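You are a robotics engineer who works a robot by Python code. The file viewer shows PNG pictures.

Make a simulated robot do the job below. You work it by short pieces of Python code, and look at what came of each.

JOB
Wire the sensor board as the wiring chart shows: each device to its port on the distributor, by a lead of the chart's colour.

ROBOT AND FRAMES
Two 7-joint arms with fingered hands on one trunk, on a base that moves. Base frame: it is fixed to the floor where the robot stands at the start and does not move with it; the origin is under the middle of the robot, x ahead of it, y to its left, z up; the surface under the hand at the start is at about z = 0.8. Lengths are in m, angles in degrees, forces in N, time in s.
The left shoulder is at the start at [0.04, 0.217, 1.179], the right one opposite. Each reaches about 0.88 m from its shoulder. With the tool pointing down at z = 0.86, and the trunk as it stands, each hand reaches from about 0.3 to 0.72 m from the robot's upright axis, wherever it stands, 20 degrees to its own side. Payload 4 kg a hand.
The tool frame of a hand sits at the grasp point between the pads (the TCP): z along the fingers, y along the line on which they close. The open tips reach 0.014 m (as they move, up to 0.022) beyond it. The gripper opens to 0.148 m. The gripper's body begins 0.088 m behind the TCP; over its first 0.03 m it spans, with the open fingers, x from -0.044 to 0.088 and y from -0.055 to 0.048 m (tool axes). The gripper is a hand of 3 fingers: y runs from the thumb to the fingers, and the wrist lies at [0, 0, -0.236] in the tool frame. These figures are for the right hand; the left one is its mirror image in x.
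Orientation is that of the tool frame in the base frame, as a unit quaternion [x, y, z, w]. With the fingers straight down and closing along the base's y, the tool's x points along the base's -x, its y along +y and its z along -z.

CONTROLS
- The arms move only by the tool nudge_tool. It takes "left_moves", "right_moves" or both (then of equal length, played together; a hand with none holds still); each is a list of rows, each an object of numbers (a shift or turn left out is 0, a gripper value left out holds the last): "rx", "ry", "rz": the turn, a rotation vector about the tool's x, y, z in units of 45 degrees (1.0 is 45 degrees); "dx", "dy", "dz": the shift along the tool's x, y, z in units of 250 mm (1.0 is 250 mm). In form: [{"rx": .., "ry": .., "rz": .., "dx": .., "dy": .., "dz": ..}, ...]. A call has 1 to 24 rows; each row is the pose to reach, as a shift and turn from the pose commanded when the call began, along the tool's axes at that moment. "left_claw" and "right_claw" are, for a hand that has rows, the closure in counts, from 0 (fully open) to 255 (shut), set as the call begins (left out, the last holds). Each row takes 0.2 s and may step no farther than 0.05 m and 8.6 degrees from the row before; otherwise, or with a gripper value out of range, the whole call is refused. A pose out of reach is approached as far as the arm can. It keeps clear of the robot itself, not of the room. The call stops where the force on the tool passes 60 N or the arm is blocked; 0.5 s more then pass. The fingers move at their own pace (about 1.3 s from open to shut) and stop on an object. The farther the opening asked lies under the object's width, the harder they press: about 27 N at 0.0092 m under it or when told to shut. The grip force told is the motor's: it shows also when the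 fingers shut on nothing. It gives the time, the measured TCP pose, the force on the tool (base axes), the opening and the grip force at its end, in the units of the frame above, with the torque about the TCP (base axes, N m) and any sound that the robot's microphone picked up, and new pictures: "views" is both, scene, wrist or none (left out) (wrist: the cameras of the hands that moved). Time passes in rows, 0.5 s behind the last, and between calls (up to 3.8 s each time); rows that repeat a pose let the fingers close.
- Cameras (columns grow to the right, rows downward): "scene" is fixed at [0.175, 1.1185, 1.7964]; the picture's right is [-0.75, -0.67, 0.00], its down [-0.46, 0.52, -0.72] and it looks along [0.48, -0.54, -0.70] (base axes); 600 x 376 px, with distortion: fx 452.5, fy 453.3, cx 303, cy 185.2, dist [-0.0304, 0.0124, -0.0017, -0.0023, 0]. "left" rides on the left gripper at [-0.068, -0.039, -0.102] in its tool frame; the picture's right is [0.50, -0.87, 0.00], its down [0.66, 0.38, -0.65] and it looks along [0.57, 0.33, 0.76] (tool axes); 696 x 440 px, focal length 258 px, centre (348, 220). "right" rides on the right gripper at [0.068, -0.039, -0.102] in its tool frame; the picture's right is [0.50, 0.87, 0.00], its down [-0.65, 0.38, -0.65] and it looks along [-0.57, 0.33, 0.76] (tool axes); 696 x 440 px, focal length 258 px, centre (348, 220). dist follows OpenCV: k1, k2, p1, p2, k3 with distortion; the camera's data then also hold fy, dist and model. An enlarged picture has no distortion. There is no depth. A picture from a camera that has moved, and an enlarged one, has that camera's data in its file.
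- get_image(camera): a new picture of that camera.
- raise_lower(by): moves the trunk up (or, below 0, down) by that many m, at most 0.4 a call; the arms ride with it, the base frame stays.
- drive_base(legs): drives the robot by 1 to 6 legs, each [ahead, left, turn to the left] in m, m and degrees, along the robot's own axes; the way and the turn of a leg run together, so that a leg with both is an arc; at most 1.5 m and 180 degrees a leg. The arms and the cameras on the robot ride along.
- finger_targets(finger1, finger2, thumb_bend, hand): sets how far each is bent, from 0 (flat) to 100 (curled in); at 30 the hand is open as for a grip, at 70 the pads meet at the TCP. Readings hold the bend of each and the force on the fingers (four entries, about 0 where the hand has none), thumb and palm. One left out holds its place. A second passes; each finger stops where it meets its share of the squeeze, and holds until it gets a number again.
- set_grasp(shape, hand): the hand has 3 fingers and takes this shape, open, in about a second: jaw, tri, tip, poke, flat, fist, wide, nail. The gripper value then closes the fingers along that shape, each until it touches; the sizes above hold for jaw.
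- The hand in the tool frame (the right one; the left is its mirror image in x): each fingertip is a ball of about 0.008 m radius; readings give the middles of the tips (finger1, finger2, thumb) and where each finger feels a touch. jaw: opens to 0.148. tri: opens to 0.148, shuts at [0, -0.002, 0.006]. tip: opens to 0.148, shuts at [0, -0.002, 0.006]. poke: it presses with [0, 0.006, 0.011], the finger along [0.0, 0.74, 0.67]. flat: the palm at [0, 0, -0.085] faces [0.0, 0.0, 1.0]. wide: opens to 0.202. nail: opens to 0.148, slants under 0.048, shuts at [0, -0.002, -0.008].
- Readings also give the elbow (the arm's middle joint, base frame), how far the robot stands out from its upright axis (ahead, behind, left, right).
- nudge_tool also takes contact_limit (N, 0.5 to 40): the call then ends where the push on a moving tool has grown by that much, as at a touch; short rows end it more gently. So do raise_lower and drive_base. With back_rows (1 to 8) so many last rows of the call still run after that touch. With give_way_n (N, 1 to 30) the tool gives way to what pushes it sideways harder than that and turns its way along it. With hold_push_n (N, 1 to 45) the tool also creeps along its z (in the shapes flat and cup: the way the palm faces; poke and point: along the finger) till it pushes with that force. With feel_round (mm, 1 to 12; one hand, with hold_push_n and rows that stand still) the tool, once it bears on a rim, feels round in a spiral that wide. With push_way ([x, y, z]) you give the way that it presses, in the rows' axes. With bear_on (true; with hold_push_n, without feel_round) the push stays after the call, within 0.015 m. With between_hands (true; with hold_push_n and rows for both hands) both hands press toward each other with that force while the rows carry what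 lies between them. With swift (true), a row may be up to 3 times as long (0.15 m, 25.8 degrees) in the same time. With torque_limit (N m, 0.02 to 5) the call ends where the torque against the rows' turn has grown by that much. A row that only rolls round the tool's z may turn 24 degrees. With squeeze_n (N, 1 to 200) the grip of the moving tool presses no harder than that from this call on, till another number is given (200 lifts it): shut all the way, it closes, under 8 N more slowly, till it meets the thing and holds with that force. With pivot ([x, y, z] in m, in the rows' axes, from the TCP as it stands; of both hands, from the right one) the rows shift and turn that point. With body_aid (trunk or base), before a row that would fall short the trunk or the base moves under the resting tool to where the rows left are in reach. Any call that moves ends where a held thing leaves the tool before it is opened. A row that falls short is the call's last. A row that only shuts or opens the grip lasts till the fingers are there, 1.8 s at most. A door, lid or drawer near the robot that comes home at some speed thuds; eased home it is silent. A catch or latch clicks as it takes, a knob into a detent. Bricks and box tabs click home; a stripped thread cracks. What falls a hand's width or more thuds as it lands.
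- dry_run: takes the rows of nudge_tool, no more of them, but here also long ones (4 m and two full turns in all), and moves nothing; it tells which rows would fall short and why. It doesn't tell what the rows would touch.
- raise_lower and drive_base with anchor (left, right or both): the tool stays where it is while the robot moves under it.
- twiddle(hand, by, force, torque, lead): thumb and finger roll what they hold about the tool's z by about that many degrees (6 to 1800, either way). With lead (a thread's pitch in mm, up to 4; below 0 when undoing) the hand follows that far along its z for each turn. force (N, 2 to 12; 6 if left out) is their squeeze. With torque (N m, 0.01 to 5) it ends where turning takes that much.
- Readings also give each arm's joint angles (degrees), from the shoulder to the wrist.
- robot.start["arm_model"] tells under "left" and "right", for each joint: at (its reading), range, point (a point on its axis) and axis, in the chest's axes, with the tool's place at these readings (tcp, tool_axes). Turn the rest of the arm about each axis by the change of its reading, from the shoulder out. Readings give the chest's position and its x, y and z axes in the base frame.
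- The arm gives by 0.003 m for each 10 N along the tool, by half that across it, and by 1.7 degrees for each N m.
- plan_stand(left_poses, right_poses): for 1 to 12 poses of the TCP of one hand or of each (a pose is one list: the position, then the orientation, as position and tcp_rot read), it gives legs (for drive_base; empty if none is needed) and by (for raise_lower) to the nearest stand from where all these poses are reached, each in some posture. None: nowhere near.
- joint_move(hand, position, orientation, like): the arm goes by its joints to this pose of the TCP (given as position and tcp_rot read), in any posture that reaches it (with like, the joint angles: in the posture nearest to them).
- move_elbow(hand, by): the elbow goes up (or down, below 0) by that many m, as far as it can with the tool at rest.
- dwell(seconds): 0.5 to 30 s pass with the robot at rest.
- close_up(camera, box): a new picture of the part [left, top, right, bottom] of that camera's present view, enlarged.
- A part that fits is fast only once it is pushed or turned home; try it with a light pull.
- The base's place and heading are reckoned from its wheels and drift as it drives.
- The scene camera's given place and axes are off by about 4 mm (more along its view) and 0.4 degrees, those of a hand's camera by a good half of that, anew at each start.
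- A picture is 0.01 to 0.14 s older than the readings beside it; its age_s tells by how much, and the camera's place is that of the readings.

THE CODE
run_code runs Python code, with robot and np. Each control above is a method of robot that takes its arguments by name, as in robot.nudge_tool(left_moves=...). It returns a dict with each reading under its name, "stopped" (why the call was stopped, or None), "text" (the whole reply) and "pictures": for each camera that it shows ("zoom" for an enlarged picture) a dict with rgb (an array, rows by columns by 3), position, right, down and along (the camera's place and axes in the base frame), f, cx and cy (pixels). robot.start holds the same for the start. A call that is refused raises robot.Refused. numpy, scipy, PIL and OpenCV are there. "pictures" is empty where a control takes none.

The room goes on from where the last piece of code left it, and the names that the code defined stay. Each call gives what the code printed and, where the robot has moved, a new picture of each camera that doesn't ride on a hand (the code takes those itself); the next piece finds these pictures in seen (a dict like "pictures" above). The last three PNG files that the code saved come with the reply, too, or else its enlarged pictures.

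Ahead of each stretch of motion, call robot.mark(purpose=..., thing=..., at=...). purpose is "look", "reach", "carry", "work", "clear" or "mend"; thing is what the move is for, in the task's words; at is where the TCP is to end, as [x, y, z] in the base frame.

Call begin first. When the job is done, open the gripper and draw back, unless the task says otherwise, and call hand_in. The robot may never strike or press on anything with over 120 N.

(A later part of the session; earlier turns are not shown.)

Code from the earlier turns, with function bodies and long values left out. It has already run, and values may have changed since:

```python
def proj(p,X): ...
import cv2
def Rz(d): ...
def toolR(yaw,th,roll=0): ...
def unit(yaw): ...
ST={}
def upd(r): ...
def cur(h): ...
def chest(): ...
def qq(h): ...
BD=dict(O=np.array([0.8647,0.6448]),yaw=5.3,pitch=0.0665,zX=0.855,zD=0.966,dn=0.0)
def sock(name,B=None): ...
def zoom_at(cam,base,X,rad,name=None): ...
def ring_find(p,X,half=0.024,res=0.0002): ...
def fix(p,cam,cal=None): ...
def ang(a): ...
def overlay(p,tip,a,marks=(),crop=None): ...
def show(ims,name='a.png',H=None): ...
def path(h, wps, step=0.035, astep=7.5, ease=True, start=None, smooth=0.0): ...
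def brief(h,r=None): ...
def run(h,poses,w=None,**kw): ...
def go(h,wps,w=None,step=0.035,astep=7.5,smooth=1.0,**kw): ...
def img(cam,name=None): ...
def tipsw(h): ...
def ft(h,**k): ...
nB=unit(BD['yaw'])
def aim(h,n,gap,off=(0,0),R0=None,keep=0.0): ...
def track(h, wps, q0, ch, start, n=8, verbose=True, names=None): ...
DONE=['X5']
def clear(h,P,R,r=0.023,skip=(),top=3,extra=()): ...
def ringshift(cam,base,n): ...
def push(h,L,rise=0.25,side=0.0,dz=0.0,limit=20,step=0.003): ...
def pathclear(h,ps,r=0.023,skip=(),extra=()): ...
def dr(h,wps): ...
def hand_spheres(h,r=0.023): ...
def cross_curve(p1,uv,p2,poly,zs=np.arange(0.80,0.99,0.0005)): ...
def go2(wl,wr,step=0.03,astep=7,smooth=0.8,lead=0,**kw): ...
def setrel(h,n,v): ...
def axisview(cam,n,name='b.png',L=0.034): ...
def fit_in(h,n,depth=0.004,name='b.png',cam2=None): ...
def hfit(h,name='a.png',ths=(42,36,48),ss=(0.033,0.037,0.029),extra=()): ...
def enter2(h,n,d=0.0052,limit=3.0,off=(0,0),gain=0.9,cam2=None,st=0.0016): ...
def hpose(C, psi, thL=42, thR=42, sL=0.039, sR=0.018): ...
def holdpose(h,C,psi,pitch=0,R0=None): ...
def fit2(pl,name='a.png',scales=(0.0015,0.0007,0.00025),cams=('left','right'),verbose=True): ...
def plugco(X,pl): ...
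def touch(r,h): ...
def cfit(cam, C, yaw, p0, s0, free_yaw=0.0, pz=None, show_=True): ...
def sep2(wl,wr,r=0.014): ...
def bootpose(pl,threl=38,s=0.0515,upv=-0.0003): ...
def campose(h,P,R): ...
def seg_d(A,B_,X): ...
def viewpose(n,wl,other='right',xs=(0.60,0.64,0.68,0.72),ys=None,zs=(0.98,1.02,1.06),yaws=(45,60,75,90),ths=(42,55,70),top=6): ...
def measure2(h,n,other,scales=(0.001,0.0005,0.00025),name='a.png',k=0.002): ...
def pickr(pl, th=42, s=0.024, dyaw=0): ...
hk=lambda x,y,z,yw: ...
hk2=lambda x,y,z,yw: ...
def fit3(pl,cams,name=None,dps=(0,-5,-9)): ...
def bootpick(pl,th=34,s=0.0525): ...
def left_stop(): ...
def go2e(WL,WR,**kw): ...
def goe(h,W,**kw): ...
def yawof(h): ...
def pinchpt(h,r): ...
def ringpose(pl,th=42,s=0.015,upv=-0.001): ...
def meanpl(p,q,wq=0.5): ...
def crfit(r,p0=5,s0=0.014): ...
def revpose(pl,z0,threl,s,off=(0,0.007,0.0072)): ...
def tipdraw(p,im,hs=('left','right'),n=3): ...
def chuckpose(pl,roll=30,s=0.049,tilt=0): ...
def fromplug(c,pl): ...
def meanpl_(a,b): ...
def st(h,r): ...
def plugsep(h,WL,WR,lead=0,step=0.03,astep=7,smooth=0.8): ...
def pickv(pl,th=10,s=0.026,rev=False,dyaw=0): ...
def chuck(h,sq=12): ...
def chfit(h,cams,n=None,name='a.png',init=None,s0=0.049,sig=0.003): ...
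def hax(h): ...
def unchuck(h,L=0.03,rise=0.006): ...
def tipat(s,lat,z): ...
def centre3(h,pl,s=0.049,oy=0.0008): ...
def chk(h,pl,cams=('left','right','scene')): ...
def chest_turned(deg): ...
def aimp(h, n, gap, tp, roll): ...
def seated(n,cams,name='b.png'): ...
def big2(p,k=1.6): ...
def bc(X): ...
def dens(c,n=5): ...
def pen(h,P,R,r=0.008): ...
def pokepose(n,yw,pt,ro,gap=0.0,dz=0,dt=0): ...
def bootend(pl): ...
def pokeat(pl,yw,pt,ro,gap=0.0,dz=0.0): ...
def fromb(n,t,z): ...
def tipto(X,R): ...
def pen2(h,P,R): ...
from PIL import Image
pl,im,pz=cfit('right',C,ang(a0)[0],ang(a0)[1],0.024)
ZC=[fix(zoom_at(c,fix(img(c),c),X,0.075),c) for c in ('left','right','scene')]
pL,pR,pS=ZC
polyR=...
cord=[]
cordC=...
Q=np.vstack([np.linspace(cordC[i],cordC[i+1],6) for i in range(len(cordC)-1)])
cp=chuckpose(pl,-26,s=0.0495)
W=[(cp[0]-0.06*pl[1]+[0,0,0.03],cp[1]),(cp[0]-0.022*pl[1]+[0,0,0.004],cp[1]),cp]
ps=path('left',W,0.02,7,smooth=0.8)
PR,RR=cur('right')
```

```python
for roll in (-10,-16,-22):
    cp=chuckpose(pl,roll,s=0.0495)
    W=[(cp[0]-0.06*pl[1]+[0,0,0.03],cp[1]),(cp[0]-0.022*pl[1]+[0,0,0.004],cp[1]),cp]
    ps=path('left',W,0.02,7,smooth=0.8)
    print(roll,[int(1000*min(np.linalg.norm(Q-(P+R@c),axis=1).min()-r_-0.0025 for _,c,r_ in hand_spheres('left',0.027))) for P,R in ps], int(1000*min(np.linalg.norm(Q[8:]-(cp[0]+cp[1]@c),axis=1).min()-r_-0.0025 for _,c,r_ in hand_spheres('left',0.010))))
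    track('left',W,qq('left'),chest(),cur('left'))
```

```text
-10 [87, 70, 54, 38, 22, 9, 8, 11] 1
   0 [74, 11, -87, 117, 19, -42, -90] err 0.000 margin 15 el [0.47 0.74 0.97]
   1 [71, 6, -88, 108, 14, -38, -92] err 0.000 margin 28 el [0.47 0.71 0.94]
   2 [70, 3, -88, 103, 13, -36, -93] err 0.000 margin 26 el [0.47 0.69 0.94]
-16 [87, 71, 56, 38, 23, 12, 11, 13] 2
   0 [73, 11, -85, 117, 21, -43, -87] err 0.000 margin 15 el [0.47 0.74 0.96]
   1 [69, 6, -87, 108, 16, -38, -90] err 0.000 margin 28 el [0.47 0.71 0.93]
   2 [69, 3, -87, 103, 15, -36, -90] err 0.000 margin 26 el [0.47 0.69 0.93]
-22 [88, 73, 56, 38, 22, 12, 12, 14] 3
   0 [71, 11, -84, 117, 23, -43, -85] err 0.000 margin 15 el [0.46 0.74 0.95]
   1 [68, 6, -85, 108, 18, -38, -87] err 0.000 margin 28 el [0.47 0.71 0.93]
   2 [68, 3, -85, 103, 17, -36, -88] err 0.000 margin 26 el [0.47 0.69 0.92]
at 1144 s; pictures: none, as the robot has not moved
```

```python
cp=chuckpose(pl,-20,s=0.0495)
robot.mark(purpose='reach',thing='boot of the blue plug held by the right hand',at=[float(v) for v in cp[0]])
r=go('left',[(cp[0]-0.06*pl[1]+[0,0,0.03],cp[1]),(cp[0]-0.028*pl[1]+[0,0,0.006],cp[1])],step=0.025,astep=7,smooth=0.8)
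if ST['left_elbow'][2]<0.955:
    r=upd(robot.move_elbow(hand='left',by=0.05)); brief('left',r)
pl2=chk('left',pl)
```

```text
left t=1145.9 stop: None P [0.64   0.2461 0.9289] yaw/pit -39.5 34.3 F [1.0, 0.2, 0.0] w 0.0382 grip 0.2 ff [0.1, 0.0, 0.1, 0.1, 0.0, 0.0] q [69, 6, -86, 110, 17, -40, -87] el [0.4666, 0.7133, 0.9326]
   ! right_touch: [[0.0068, 0.0033, 0.0088], [-0.0082, 0.0038, 0.011], -]
   ! left joints allow a turn about the tool's z of: [200.0, -130.0]
left t=1147.0 stop: None P [0.6403 0.2463 0.9289] yaw/pit -39.5 34.5 F [-0.6, 0.3, -0.1] w 0.0382 grip 0.2 ff [0.0, 0.1, 0.1, 0.0, 0.2, 0.1] q [77, 6, -95, 110, 7, -39, -69] el [0.4812, 0.719, 0.9762]
   ! right_touch: [[0.0073, 0.0034, 0.0088], [-0.0078, 0.0023, 0.0107], -]
plug [0.6848 0.1758 0.9121] [-57.9  -9.5] score 1.10 centre [79.4, -0.2, 2.9]
at 1147 s; pictures: scene, a.png
```

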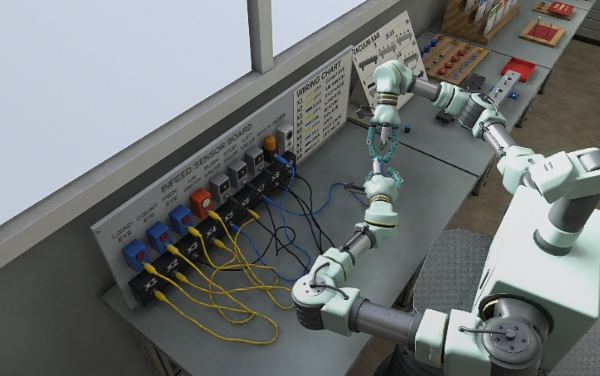

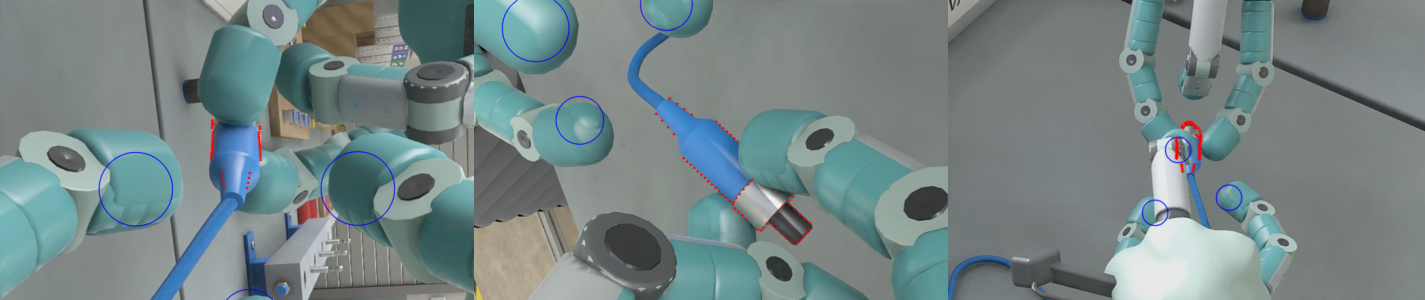

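```python
cp=chuckpose(pl2,-22,s=0.0495)
r=go('left',[cp],step=0.012,astep=4)
pl2=chk('left',pl2)
```

```text
left t=1148.3 stop: None P [0.6559 0.2204 0.9221] yaw/pit -39.9 31.8 F [1.3, -0.3, -0.4] w 0.0382 grip 0.1 ff [0.0, 0.0, 0.0, 0.0, 0.0, 0.0] q [79, 2, -96, 103, 9, -35, -69] el [0.486, 0.6931, 0.9896]
   ! right_touch: [[0.0065, 0.0031, 0.0087], [-0.008, 0.0036, 0.0107], -]
   ! left joints allow a turn about the tool's z of: [170.0, -180.0]
plug [0.6862 0.1763 0.9145] [-56.2  -7. ] score 1.06 centre [48.5, -1.0, 0.7]
at 1148 s; pictures: scene, a.png
```

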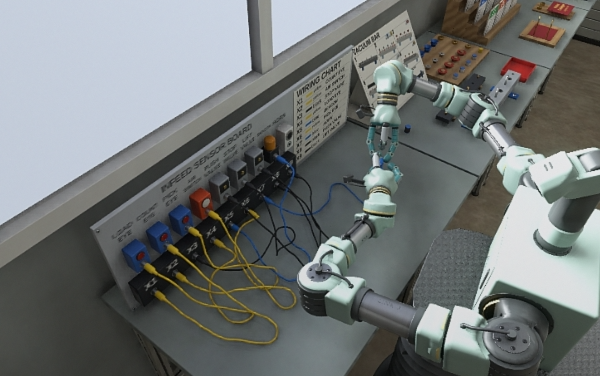

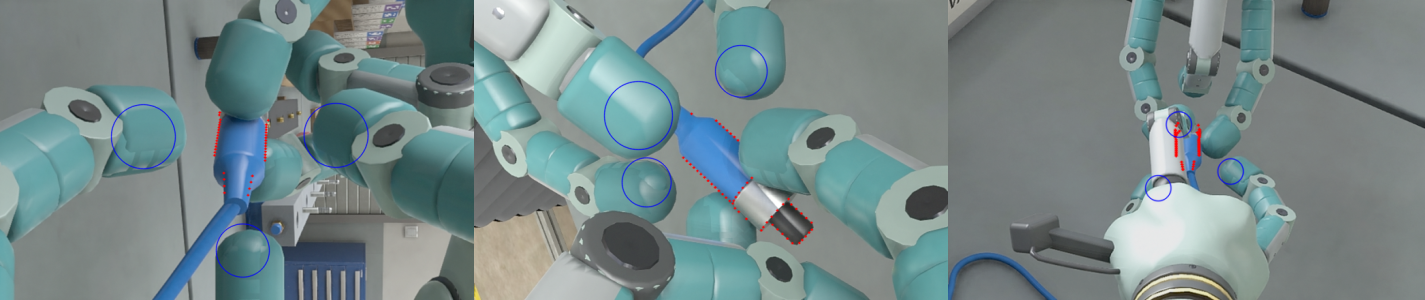

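```python
ok=chuck('left'); print(ok)
if not ok:
    r=upd(robot.dwell(seconds=0.5)); st('left',r)
st('right',r)
pl2=chk('left',pl2)
```

```text
left ff [7.5, 4.0, 0.0, 0.0, 3.3, 0.0] grip 7.7 F [-0.2, 1.0, -0.4] tips [[-0.0096, 0.0048, 0.0051], [0.0106, 0.0047, 0.0056], [0.0, -0.0069, 0.0049]] [69.0, 69.0, 70.0] ['left_touch: [[-0.0058, 0.0035, 0.011], [0.0055, 0.0041, 0.0077], [0.0002, -0.0014, 0.0058]]', 'right_touch: [[0.0072, 0.0038, 0.0087], [-0.0076, 0.0042, 0.0102], -]'] None
False
left ff [11.4, 6.3, 0.0, 0.0, 4.9, 0.0] grip 10.3 F [0.4, 2.3, 0.2] tips [[-0.0092, 0.0052, 0.006], [0.0106, 0.0047, 0.0056], [0.0001, -0.0064, 0.0054]] [69.0, 69.0, 70.0] ['left_touch: [[-0.0048, 0.0052, 0.0108], [0.0059, 0.005, 0.0101], [0.0004, -0.0006, 0.0057]]', 'right_touch: [[0.0069, 0.0038, 0.0086], [-0.0087, 0.0047, 0.01], -]'] None
right ff [5.6, 6.5, 0.1, 0.1, 0.1, 0.0] grip 6.4 F [0.1, -2.3, 2.3] tips [[0.0116, 0.0023, 0.009], [-0.013, 0.0033, 0.008], [0.0, 0.0272, -0.0327]] [67.0, 66.0, 98.0] ['left_touch: [[-0.0048, 0.0052, 0.0108], [0.0059, 0.005, 0.0101], [0.0004, -0.0006, 0.0057]]', 'right_touch: [[0.0069, 0.0038, 0.0086], [-0.0087, 0.0047, 0.01], -]'] None
plug [0.6853 0.1749 0.9128] [-55.3  -3.7] score 0.83 centre [51.1, 2.7, 5.3]
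at 1151 s; pictures: scene, a.png
```

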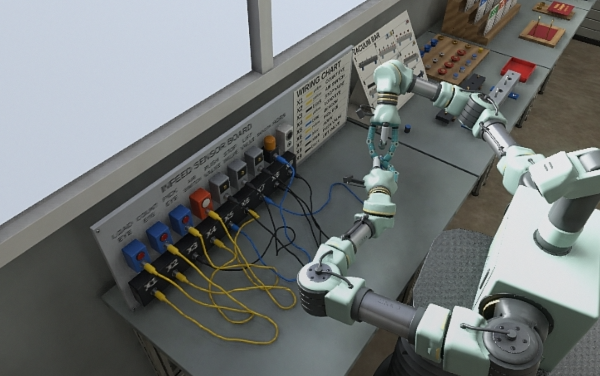

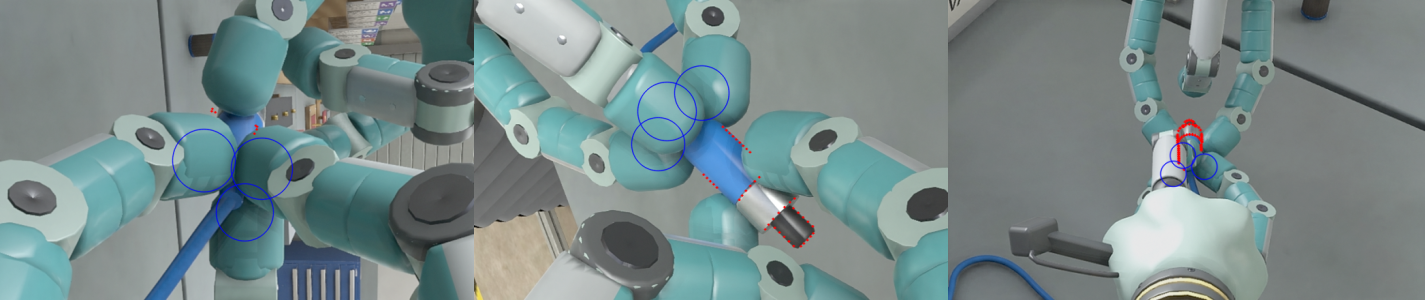

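```python
robot.mark(purpose='mend',thing='grip of the left chuck on the blue plug',at=[float(v) for v in cur('left')[0]])
r=upd(robot.nudge_tool(left_moves=[{}],left_claw=205)); st('left',r); st('right',r)
pl2=chk('left',pl2)
PL,RL=cur('left'); print('boot in tool',np.round(1000*RL.T@(pl2[0]-0.049*pl2[1]-PL),1))
```

```text
left ff [0.0, 0.0, 0.0, 0.1, 0.1, 0.0] grip 0.1 F [0.5, 1.0, -0.1] tips [[-0.0197, 0.0116, 0.0061], [0.0199, 0.0112, 0.006], [-0.0001, -0.0221, 0.0056]] [62.0, 62.0, 62.0] ['right_touch: [[0.0065, 0.0034, 0.0088], [-0.0078, 0.0035, 0.0095], -]'] None
right ff [5.8, 5.2, 0.0, 0.1, 0.0, 0.0] grip 5.4 F [0.2, -0.3, -0.8] tips [[0.0116, 0.0023, 0.009], [-0.013, 0.0033, 0.008], [0.0, 0.0272, -0.0327]] [67.0, 66.0, 98.0] ['right_touch: [[0.0065, 0.0034, 0.0088], [-0.0078, 0.0035, 0.0095], -]'] None
plug [0.6859 0.176  0.9119] [-56.2  -7. ] score 1.09 centre [49.8, 1.0, 5.0]
boot in tool [-0.9  5.2  6.9]
at 1152 s; pictures: scene, a.png
```

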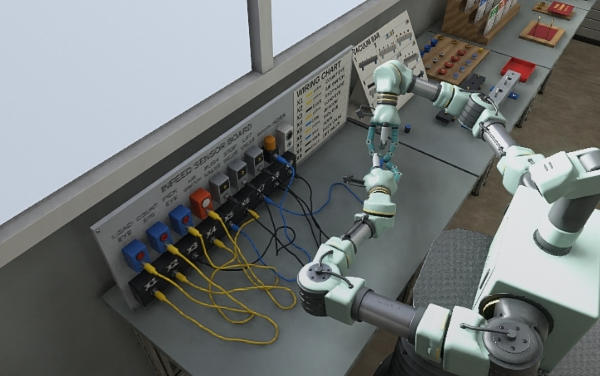

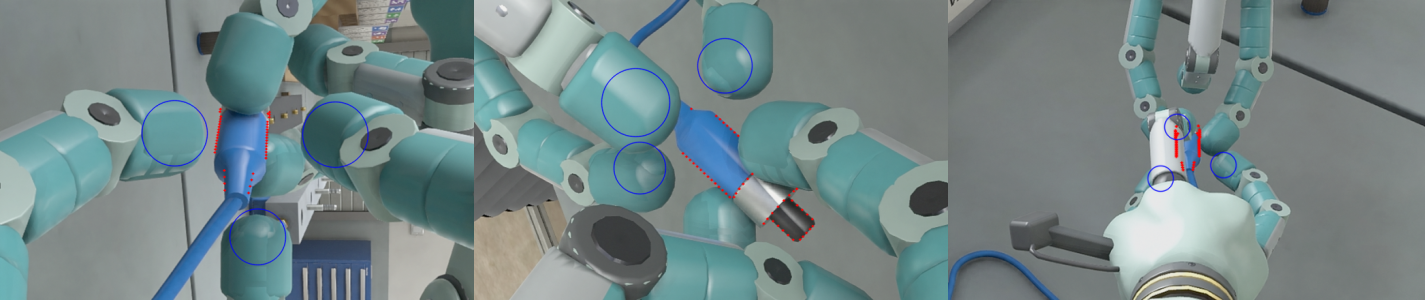

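```python
print(cur('left')[0],cur('right')[0]); C=tipsw('right')[:2].mean(0); print(C,plugco(C,pl2),ST['right_fingertips'],ST['right_finger forces'])
plx,im,pz=cfit('right',C,-56.2,-7,0.023)
for k in range(2):
    x=chk('left',pl2); print('boot in tool',np.round(1000*RL.T@(x[0]-0.049*x[1]-PL),1))
```

```text
[0.6566 0.2221 0.9241] [0.6756 0.1927 0.9261]
[0.6731 0.1951 0.9178] [23.5, 0.1, 3.1] [[0.0116, 0.0023, 0.009], [-0.013, 0.0033, 0.008], [0.0, 0.0272, -0.0327]] [5.8, 5.2, 0.0, 0.1, 0.0, 0.0]
right plug [0.6872 0.1763 0.914 ] [-56.3  -6.9] score 0.41 C at [23.8, -1.2, 0.9]
plug [0.6859 0.176  0.9119] [-56.2  -7. ] score 1.10 centre [49.8, 1.0, 5.0]
boot in tool [-0.9  5.2  6.9]
plug [0.6859 0.176  0.912 ] [-56.2  -7. ] score 1.10 centre [49.8, 1.0, 5.0]
boot in tool [-0.9  5.2  6.9]
at 1152 s; pictures: a.png
```

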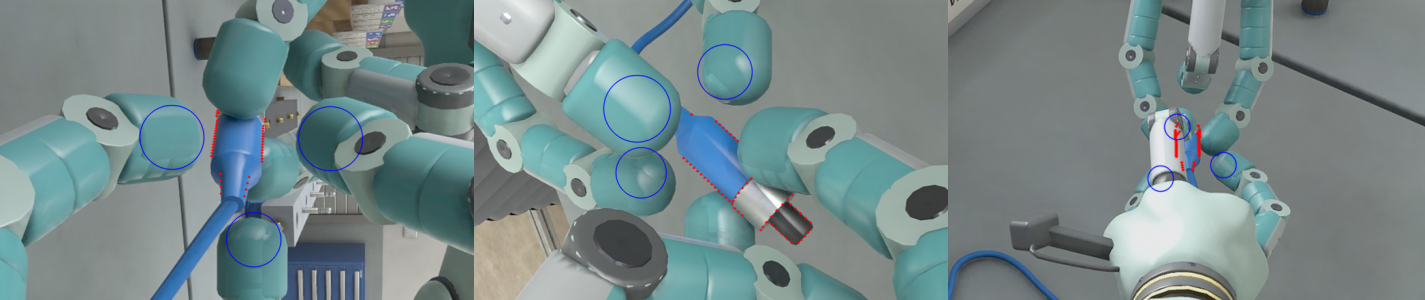

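```python
PL,RL=cur('left'); d=RL@np.array([-0.0007,0.0052,0.0008])
r=run('left',[(PL+0.5*d,RL),(PL+d,RL),(PL+d,RL)])
pl2=chk('left',pl2); PL,RL=cur('left'); print('boot in tool',np.round(1000*RL.T@(pl2[0]-0.049*pl2[1]-PL),1))
```

```text
left t=1153.1 stop: None P [0.656  0.2206 0.918 ] yaw/pit -39.8 32.0 F [-0.3, -0.1, -0.1] w 0.0301 grip 0.0 ff [0.0, 0.0, 0.1, 0.0, 0.1, 0.0] q [78, 2, -96, 102, 9, -35, -69] el [0.4878, 0.6926, 0.9818]
   ! right_touch: [[0.0065, 0.0053, 0.0093], [-0.0073, 0.0043, 0.0099], -]
   ! left joints allow a turn about the tool's z of: [170.0, -170.0]
plug [0.687  0.1762 0.9136] [-55.9  -6.7] score 1.03 centre [48.4, -1.1, -2.4]
boot in tool [-0.1 -2.4  5.2]
at 1153 s; pictures: scene, a.png
```

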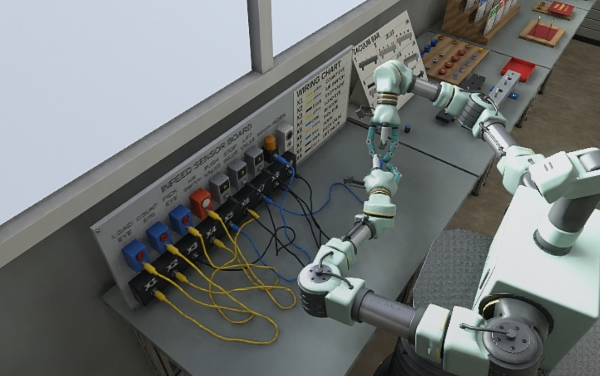

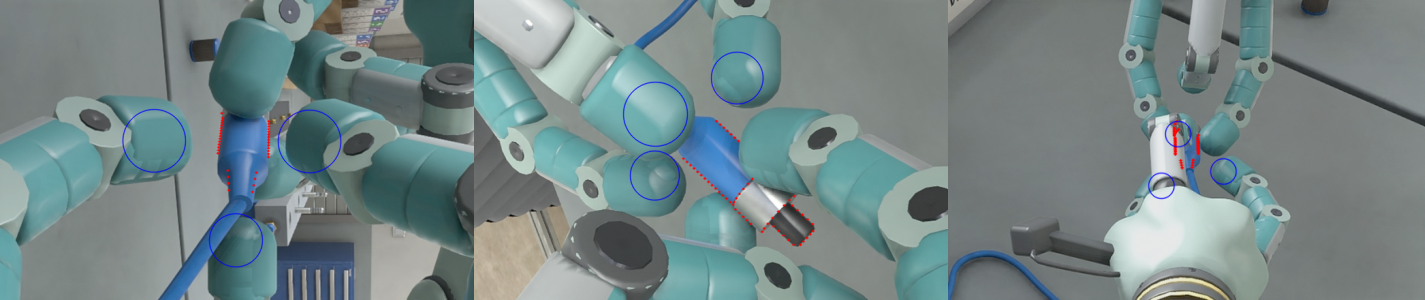

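```python
ok=chuck('left'); print(ok)
if not ok:
    r=upd(robot.dwell(seconds=0.5)); st('left',r)
st('right',r)
pl2=chk('left',pl2); PL,RL=cur('left'); print('boot in tool',np.round(1000*RL.T@(pl2[0]-0.049*pl2[1]-PL),1))
```

```text
left ff [5.6, 5.7, 0.0, 0.1, 6.7, 0.0] grip 8.7 F [-1.3, 1.2, 0.9] tips [[-0.0086, 0.005, 0.0049], [0.0074, 0.005, 0.0044], [-0.0001, -0.0092, 0.0054]] [70.0, 70.0, 68.0] ['left_touch: [[-0.0054, 0.0028, 0.0083], [0.0039, 0.0021, 0.0073], [-0.0004, -0.0052, 0.0081]]', 'right_touch: [[0.006, 0.0042, 0.0091], [-0.0081, 0.0042, 0.0104], -]'] None
True
right ff [5.5, 5.7, 0.0, 0.1, 0.0, 0.0] grip 6.0 F [1.3, -1.0, 0.1] tips [[0.012, 0.0039, 0.0084], [-0.013, 0.0033, 0.008], [0.0, 0.0272, -0.0327]] [67.0, 66.0, 99.0] ['right_touch: [[0.0065, 0.0053, 0.0093], [-0.0073, 0.0043, 0.0099], -]'] None
plug [0.6855 0.1751 0.9107] [-58.7  -9.7] score 0.86 centre [50.2, -0.9, -2.2]
boot in tool [-0.4 -2.1  6.2]
at 1155 s; pictures: scene, a.png
```

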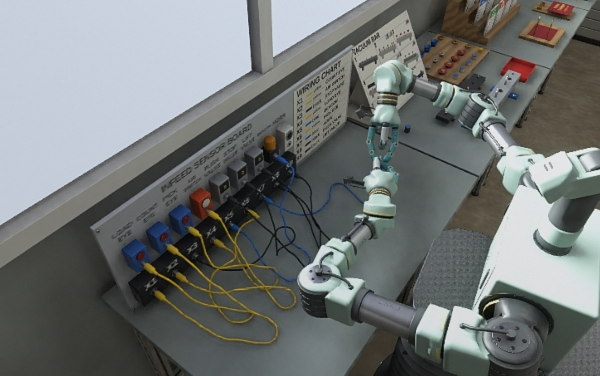

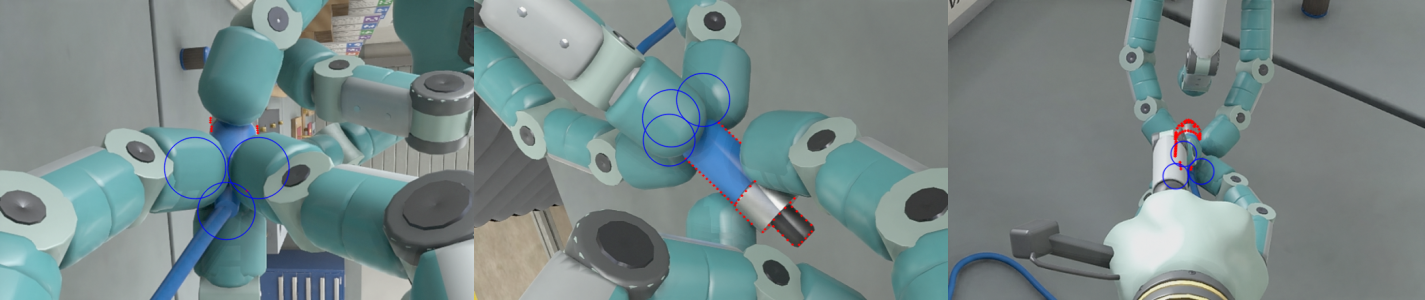

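```python
robot.mark(purpose='clear',thing='blue plug, now held by the left hand',at=[float(v) for v in cur('right')[0]])
r=ft('right',finger1=61,finger2=61); st('left',r)
pl=chfit('left',('left','right','scene'))
```

```text
right t=1156.1 P [0.6757 0.1927 0.9261] F [0.2, -0.3, 0.4] ff [0.1, 0.1, 0.0, 0.0, 0.0, 0.0] grip 0.1 tips [[0.0211, 0.0121, 0.0065], [-0.0226, 0.0115, 0.0064], [0.0, 0.0272, -0.0327]] [61.0, 61.0, 98.0] z [0.9133 0.9138 0.9333] ['left_touch: [[-0.0038, 0.0028, 0.0083], [0.0049, 0.0021, 0.0081], [-0.001, -0.0038, 0.007]]']
left ff [6.3, 6.5, 0.1, 0.0, 7.0, 0.0] grip 8.9 F [-0.4, 0.1, 0.5] tips [[-0.0082, 0.0048, 0.005], [0.0074, 0.005, 0.0044], [-0.0001, -0.0092, 0.0054]] [70.0, 70.0, 68.0] ['left_touch: [[-0.0038, 0.0028, 0.0083], [0.0049, 0.0021, 0.0081], [-0.001, -0.0038, 0.007]]'] None

plug [0.6871 0.1744 0.913 ] [-55.6  -4. ] scores [1.03 1.   1.   1.  ] C at [50.9, 0.4, 0.2] tilt in tool [-0.4 -6. ]
at 1156 s; pictures: scene, a.png
```

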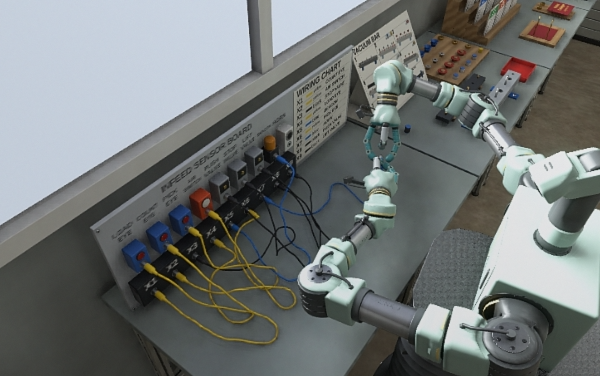

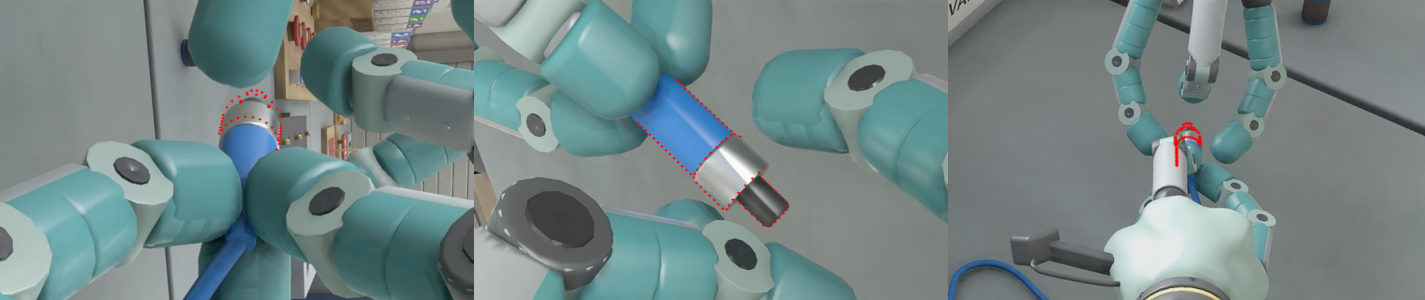

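```python
PL,RL=cur('left'); PR,RR=cur('right')
wl=aim('left','D9',0.012,R0=toolR(BD['yaw'],90)@Rz(-6)); print(wl[0],clear('left',*wl))
out=viewpose('D9',wl,xs=(0.70,0.74),ys=(0.12,0.16,0.20),zs=(0.97,1.0),yaws=(55,65,75),ths=(50,60),top=6)
vr=(np.array([0.735,0.155,0.995]),toolR(56,58))
c=campose('right',*vr); print([np.round(proj(c,sock('D9')-nB*s)) for s in (0,0.045)])
WR=[(PR+0.03*pl[1]+[0,0,0.012],RR),(np.array([0.72,0.135,0.975]),toolR(95,50)),vr]
WL=[(np.array([0.645,0.26,0.94]),toolR(-48,88)@Rz(-18)),(np.array([0.69,0.335,0.975]),toolR(-18,88)@Rz(-12)),(wl[0]-0.045*nB+[0,0,0.008],wl[1]),wl]
for lead in (-2,-3):
    print(lead,plugsep('left',WL,WR,lead=lead)); go2(WL,WR,lead=lead,test=True)
dr('left',WL); dr('right',WR)
track('left',WL+[aim('left','D9',-0.02,R0=wl[1])],qq('left'),chest(),cur('left')); track('right',WR,qq('right'),chest(),cur('right'))
```

```text
[0.8091 0.3696 0.9713] ['f10-plugD8 35', 'th0-dev9 47', 'f10-dev9 50']
0.356 0.74 0.2 1.0 55 60 0.095 157 [278.  32.] [-0.14 -0.26  0.11]
0.38 0.74 0.16 0.97 55 60 0.136 153 [233.  29.] [-0.15 -0.3   0.08]
0.387 0.74 0.16 1.0 55 60 0.134 161 [262.  42.] [-0.15 -0.3   0.11]
0.406 0.74 0.12 1.0 55 50 0.176 153 [201.  30.] [-0.14 -0.33  0.13]
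0.414 0.74 0.12 0.97 55 60 0.175 153 [222.  39.] [-0.15 -0.34  0.08]
0.42 0.74 0.12 1.0 55 60 0.174 164 [249.  51.] [-0.15 -0.34  0.11]
[array([249.,  27.]), array([247.,  73.])]
-2 [6, 16, 34, 61, 87, 112, 134, 152, 168, 180, 189, 198, 209, 216]
rows 14 hands apart 0.030 [('f10-plugD8', 35), ('th0-dev9', 47), ('th0-plugD8', 56), ('f12-bench', 75)] [('wrist2-plate', 103), ('cam-plate', 119), ('f21-bench', 123), ('f12-plate', 156)]
-3 [6, 16, 24, 41, 66, 91, 111, 128, 145, 162, 173, 182, 195, 209, 216]
rows 15 hands apart 0.030 [('f10-plugD8', 35), ('th0-dev9', 47), ('th0-plugD8', 56), ('f12-bench', 75)] [('wrist2-plate', 103), ('cam-plate', 119), ('f21-bench', 123), ('f12-plate', 156)]
every row is in reach
every row is in reach
   0 [70, 7, -91, 113, 2, -52, -67] err 0.000 margin 26 el [0.47 0.71 0.94]
   1 [66, 1, -82, 116, 15, -95, -66] err 0.000 margin 24 el [0.47 0.68 0.92]
   2 [79, -8, -89, 96, 33, -114, -49] err 0.000 margin 15 el [0.5  0.63 0.99]
   3 [80, -8, -90, 86, 27, -101, -53] err 0.000 margin 15 el [0.5  0.62 1.  ]
   4 [81, -10, -90, 77, 24, -92, -57] err 0.000 margin 13 el [0.5  0.61 1.  ]
   0 [86, 59, -71, 70, -107, 137, -140] err 0.000 margin 27 el [ 0.52 -0.04  1.05]
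   1 [75, 68, -53, 73, -94, 118, -108] err 0.000 margin 29 el [ 0.47 -0.08  1.04]
   2 [55, 84, -39, 106, -83, 61, -43] err 0.000 margin 38 el [ 0.39 -0.14  1.04]
at 1156 s; pictures: scene
```

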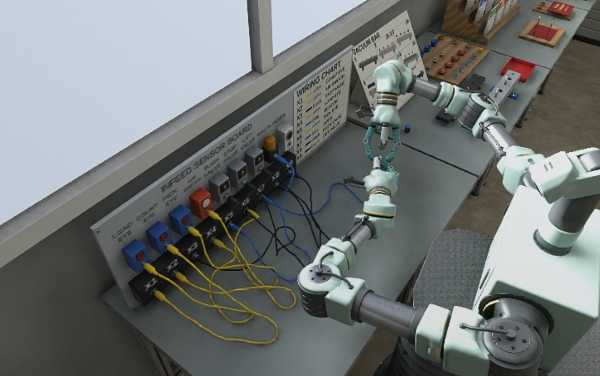

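```python
vr=(np.array([0.735,0.155,0.995]),toolR(55,62))
WR=[(PR+0.03*pl[1]+[0,0,0.012],RR),(np.array([0.72,0.135,0.975]),toolR(95,52)),vr]
WL=[(np.array([0.648,0.255,0.95]),toolR(-48,86)@Rz(-14)),(np.array([0.69,0.33,0.995]),toolR(-18,86)@Rz(-8)),(wl[0]-0.045*nB+[0,0,0.012],wl[1]),wl]
print(plugsep('left',WL,WR,lead=-2))
robot.mark(purpose='carry',thing='blue lead from X7 to the HORN',at=[float(v) for v in wl[0]])
r=go2(WL,WR,lead=-2)
st('left',r)
pl=chfit('left',('left','right'),n='D9',init=hax('left'))
```

```text
[7, 16, 31, 55, 81, 105, 127, 146, 163, 176, 186, 196, 207, 215]
rows 14 hands apart 0.030 [('f10-plugD8', 35), ('th0-dev9', 47), ('th0-plugD8', 57), ('f12-bench', 75)] [('wrist2-plate', 103), ('cam-plate', 119), ('f21-bench', 123), ('f12-plate', 156)]
left t=1159.4 stop: None P [0.8076 0.3702 0.9713] yaw/pit 9.6 38.9 F [-0.6, -0.1, -0.6] w 0.0037 grip 11.8 ff [9.6, 10.0, 0.0, 0.2, 10.8, 0.1] q [74, -9, -83, 86, 21, -101, -61] el [0.4885, 0.6209, 0.967]
right t=1159.4 stop: None P [0.7361 0.1537 0.9959] yaw/pit 55.1 17.3 F [0.3, -0.4, -1.0] w 0.0318 grip 0.1 ff [0.0, 0.0, 0.1, 0.0, 0.0, 0.0] q [51, 88, -41, 108, -74, 51, -45] el [0.3675, -0.1408, 1.0549]
   ! left_touch: [[-0.004, 0.0046, 0.0084], [0.0045, 0.0028, 0.0073], [-0.0007, -0.0028, 0.0065]]
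   ! left joints allow a turn about the tool's z of: [150.0, -100.0]
   ! right joints allow a turn about the tool's z of: [210.0, -120.0]
left ff [9.6, 10.0, 0.0, 0.2, 10.8, 0.1] grip 11.8 F [-0.6, -0.1, -0.6] tips [[-0.0082, 0.0048, 0.005], [0.0074, 0.005, 0.0044], [-0.0005, -0.0072, 0.0045]] [69.0, 69.0, 70.0] ['left_touch: [[-0.004, 0.0046, 0.0084], [0.0045, 0.0028, 0.0073], [-0.0007, -0.0028, 0.0065]]'] None
left shift [-0.3 -0.5 -0.3] right shift [-1.   0.7  1. ] 
plug [0.862  0.3742 0.9686] [ 4.  -1.6] scores [0.82 0.82 0.82 0.82] C at [50.0, 0.2, -0.0] tilt in tool [ 0.7 -4.2]
   rel [-14.7   0.3  -1.6  -0.9  -1.6]
at 1159 s; pictures: scene, a.png
```

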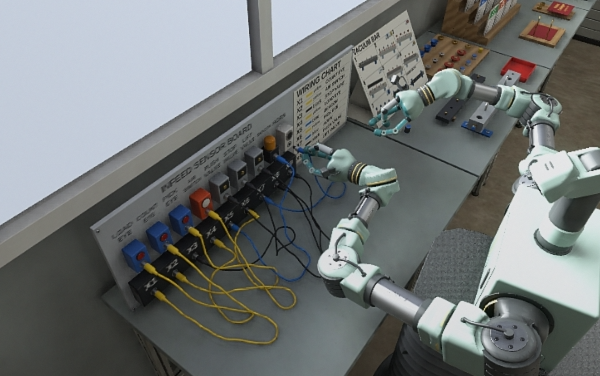

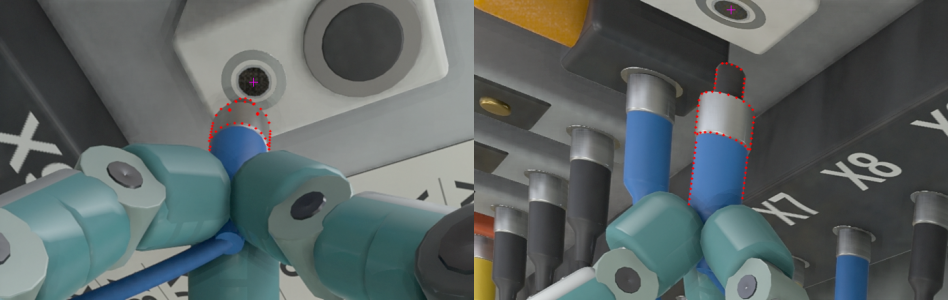

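```python
w=aim('left','D9',0.0035,keep=0.7)
robot.mark(purpose='carry',thing='blue lead into the HORN socket',at=[float(v) for v in aim('left','D9',-0.01)[0]])
r=go('left',[w],step=0.007,astep=4)
pl=chfit('left',('left','right'),n='D9',init=hax('left'))
show([axisview('left','D9',None),axisview('right','D9',None)],'b.png',H=260)
```

```text
left t=1160.4 stop: None P [0.8197 0.3705 0.9736] yaw/pit 10.2 39.8 F [-0.1, 0.5, 0.1] w 0.0037 grip 9.0 ff [8.5, 8.9, 0.1, 0.1, 10.0, 0.0] q [75, -10, -84, 83, 20, -99, -61] el [0.4906, 0.619, 0.9717]
   ! left_touch: [[-0.0043, 0.0038, 0.0079], [0.0054, 0.0032, 0.007], [0.0004, -0.0027, 0.007]]
   ! left joints allow a turn about the tool's z of: [150.0, -110.0]
ring not found 0.44 [-0.0001  0.0013 -0.0006]
left shift [0. 0. 0.] right shift [-1.   0.8  1.2] 
plug [0.8737 0.3744 0.9704] [ 4.6 -1.2] scores [0.77 0.77 0.77 0.77] C at [49.6, 0.7, 0.9] tilt in tool [ 0.5 -3.7]
   rel [-3.  -0.5  0.2 -0.3 -1.2]
at 1160 s; pictures: scene, a.png, b.png
```

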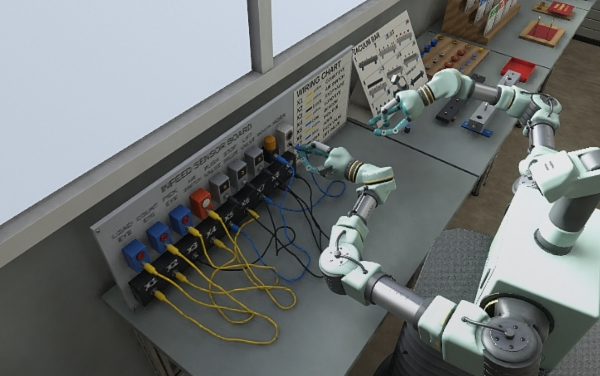

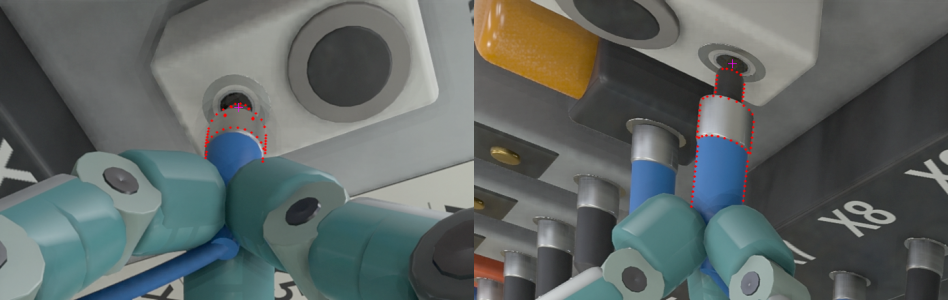

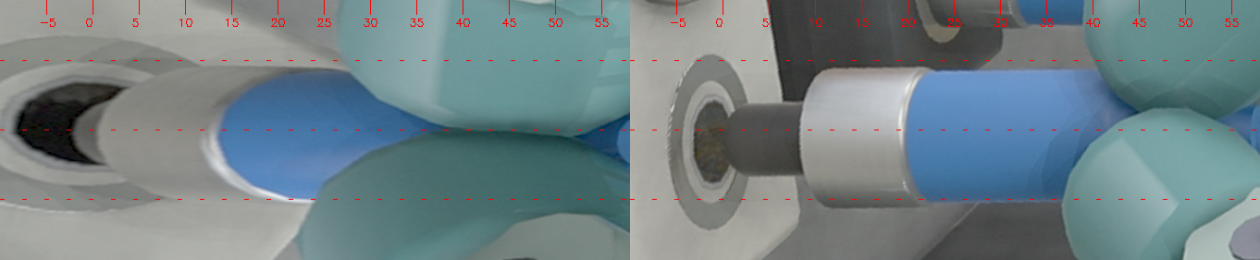

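```python
_rs=ringshift
def ringshift(cam,base,n):
    X=sock(n); p=fix(zoom_at(cam,base,X,0.026),cam); Y,s=ring_find(p,X,half=0.017)
    d=Y-X
    if s<0.38 or np.linalg.norm(d)>0.003: print('ring not found',round(s,2),d); return np.zeros(3)
    v=X-p['position']; v/=np.linalg.norm(v); d=d-(d@v)*v
    return -d
pl=chfit('left',('left','right'),n='D9',init=hax('left'))
```

```text
left shift [-0.2 -1.2  0.7] right shift [-1.   0.8  1.2] 
plug [0.8732 0.3731 0.9712] [ 4.5 -0.7] scores [0.8 0.8 0.8 0.8] C at [49.0, 1.9, 0.6] tilt in tool [ 0.6 -4.2]
   rel [-3.6 -1.7  1.  -0.4 -0.7]
at 1160 s; pictures: a.png
```

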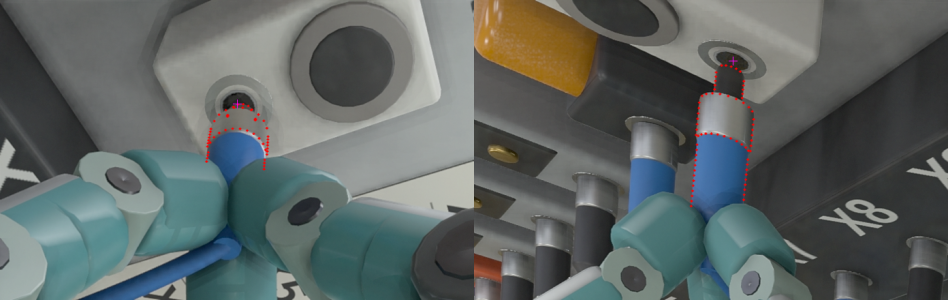

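```python
r=enter2('left','D9',d=0.0045,limit=3.5,st=0.0022,gain=0.78)
```

```text
left t=1161.9 stop: None P [0.8246 0.3715 0.9724] yaw/pit 10.2 39.9 F [-3.9, 0.0, 0.1] w 0.0033 grip 12.4 ff [9.9, 11.0, 0.1, 0.0, 11.4, 0.0] q [75, -10, -84, 81, 19, -97, -61] el [0.4938, 0.614, 0.9751]
   ! left_touch: [[-0.0034, 0.0035, 0.0081], [0.0044, 0.0026, 0.0089], [0.0, -0.0042, 0.007]]
   ! left joints allow a turn about the tool's z of: [150.0, -110.0]
   rel [ 1.4 -1.1 -0.2 -0.3 -0.6] F [-3.9  0.3  0.1] [[-0.009, 0.004, 0.0058], [0.0073, 0.0047, 0.0059]]
at 1162 s; pictures: scene, a.png
```

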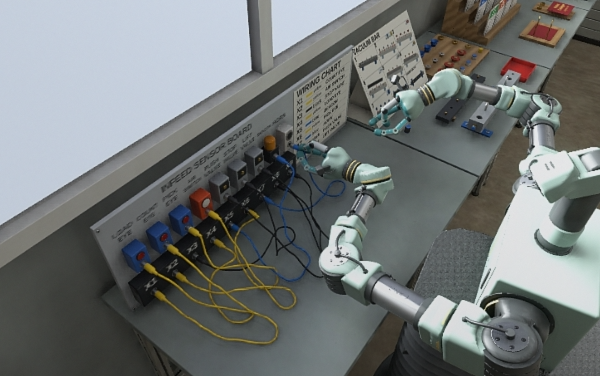

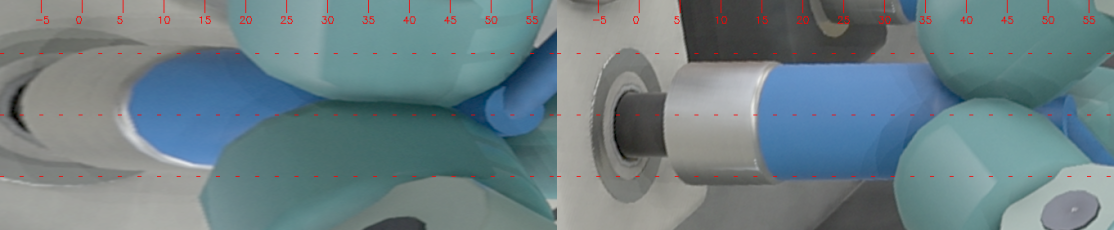

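```python
robot.mark(purpose='work',thing='push the blue plug home in the HORN',at=[float(v) for v in cur('left')[0]+0.012*nB])
r=push('left',0.019,rise=0,limit=18)
show([axisview('left','D9',None),axisview('right','D9',None)],'b.png',H=260)
```

```text
left t=1164.3 stop: stopped in row 7 (left hand): the force on the tool changed by as much as was asked; the commanded pose now lies on the row's line, as far along as the tool got P [0.8334 0.3718 0.9716] yaw/pit 9.9 39.6 F [-6.2, -0.2, 0.0] w 0.0054 grip 11.7 ff [13.7, 13.3, 0.0, 0.0, 14.1, 0.0] q [76, -10, -84, 79, 19, -94, -62] el [0.4896, 0.6125, 0.9773]
   ! left_touch: [[-0.0049, 0.0042, 0.0097], [0.0054, 0.0029, 0.0094], [0.0001, -0.0033, 0.0067]]
   ! left joints allow a turn about the tool's z of: [150.0, -110.0]
   ! heard: snap
   ! stopped in row 7 (left hand): the force on the tool changed by as much as was asked; the commanded pose now lies on the row's line, as far along as the tool got
   F(n,t,z) [-6.2  0.3  0. ] [[-0.0078, 0.0051, 0.0049], [0.0081, 0.0065, 0.0055]]
at 1164 s; pictures: scene, b.png
```

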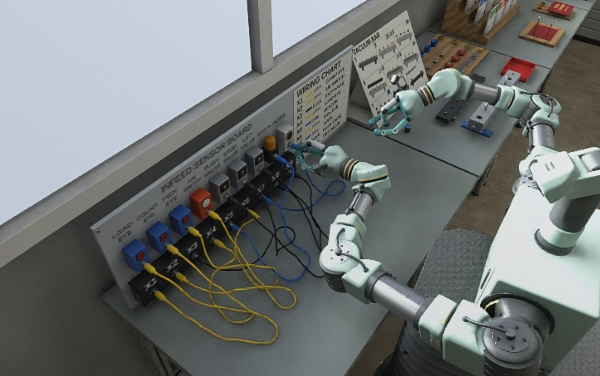

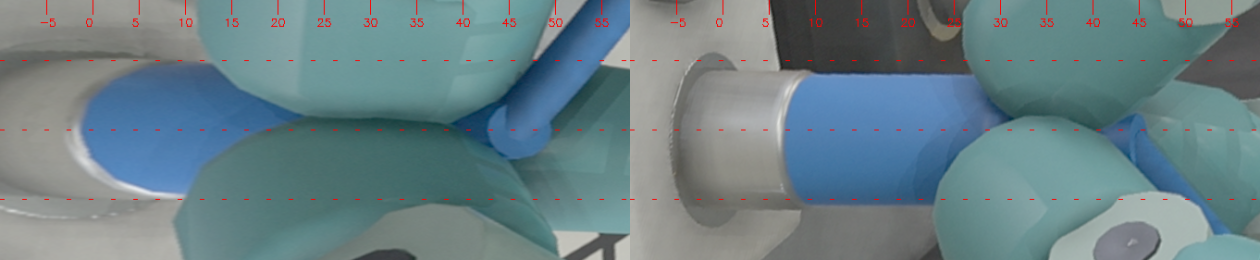

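```python
DONE.append('D9')
robot.mark(purpose='clear',thing='blue plug in the HORN',at=[float(v) for v in cur('left')[0]-0.03*nB+[0,0,0.012]])
r=unchuck('left',0.03,0.012)
ps=[img(c) for c in ('left','right')]
show([p['rgb'] for p in ps],'a.png',H=440)
def grid(names,cam,name,H=170):
    ims=[cv2.putText(np.ascontiguousarray(axisview(cam,n,None)[:,:420]),n,(330,270),0,1.0,(255,255,0),2) for n in names]
    while len(ims)%5: ims.append(np.zeros_like(ims[0]))
    G=np.vstack([np.hstack(ims[i:i+5]) for i in range(0,len(ims),5)]); Image.fromarray(cv2.resize(G,None,fx=H/280,fy=H/280,interpolation=cv2.INTER_AREA)).save(name)
grid(['D%d'%i for i in range(1,10)],'scene','b.png',H=200); grid(['X%d'%i for i in range(1,10)],'scene','c.png',H=200)
```

```text
left ff [0.0, 0.0, 0.1, 0.0, 0.1, 0.1] grip 0.0 F [0.1, 0.7, 0.4] tips [[-0.0244, 0.0141, 0.006], [0.0239, 0.0132, 0.0055], [-0.0001, -0.0272, 0.0053]] [59.0, 59.0, 60.0] [] None
at 1166 s; pictures: scene, a.png, b.png, c.png
```

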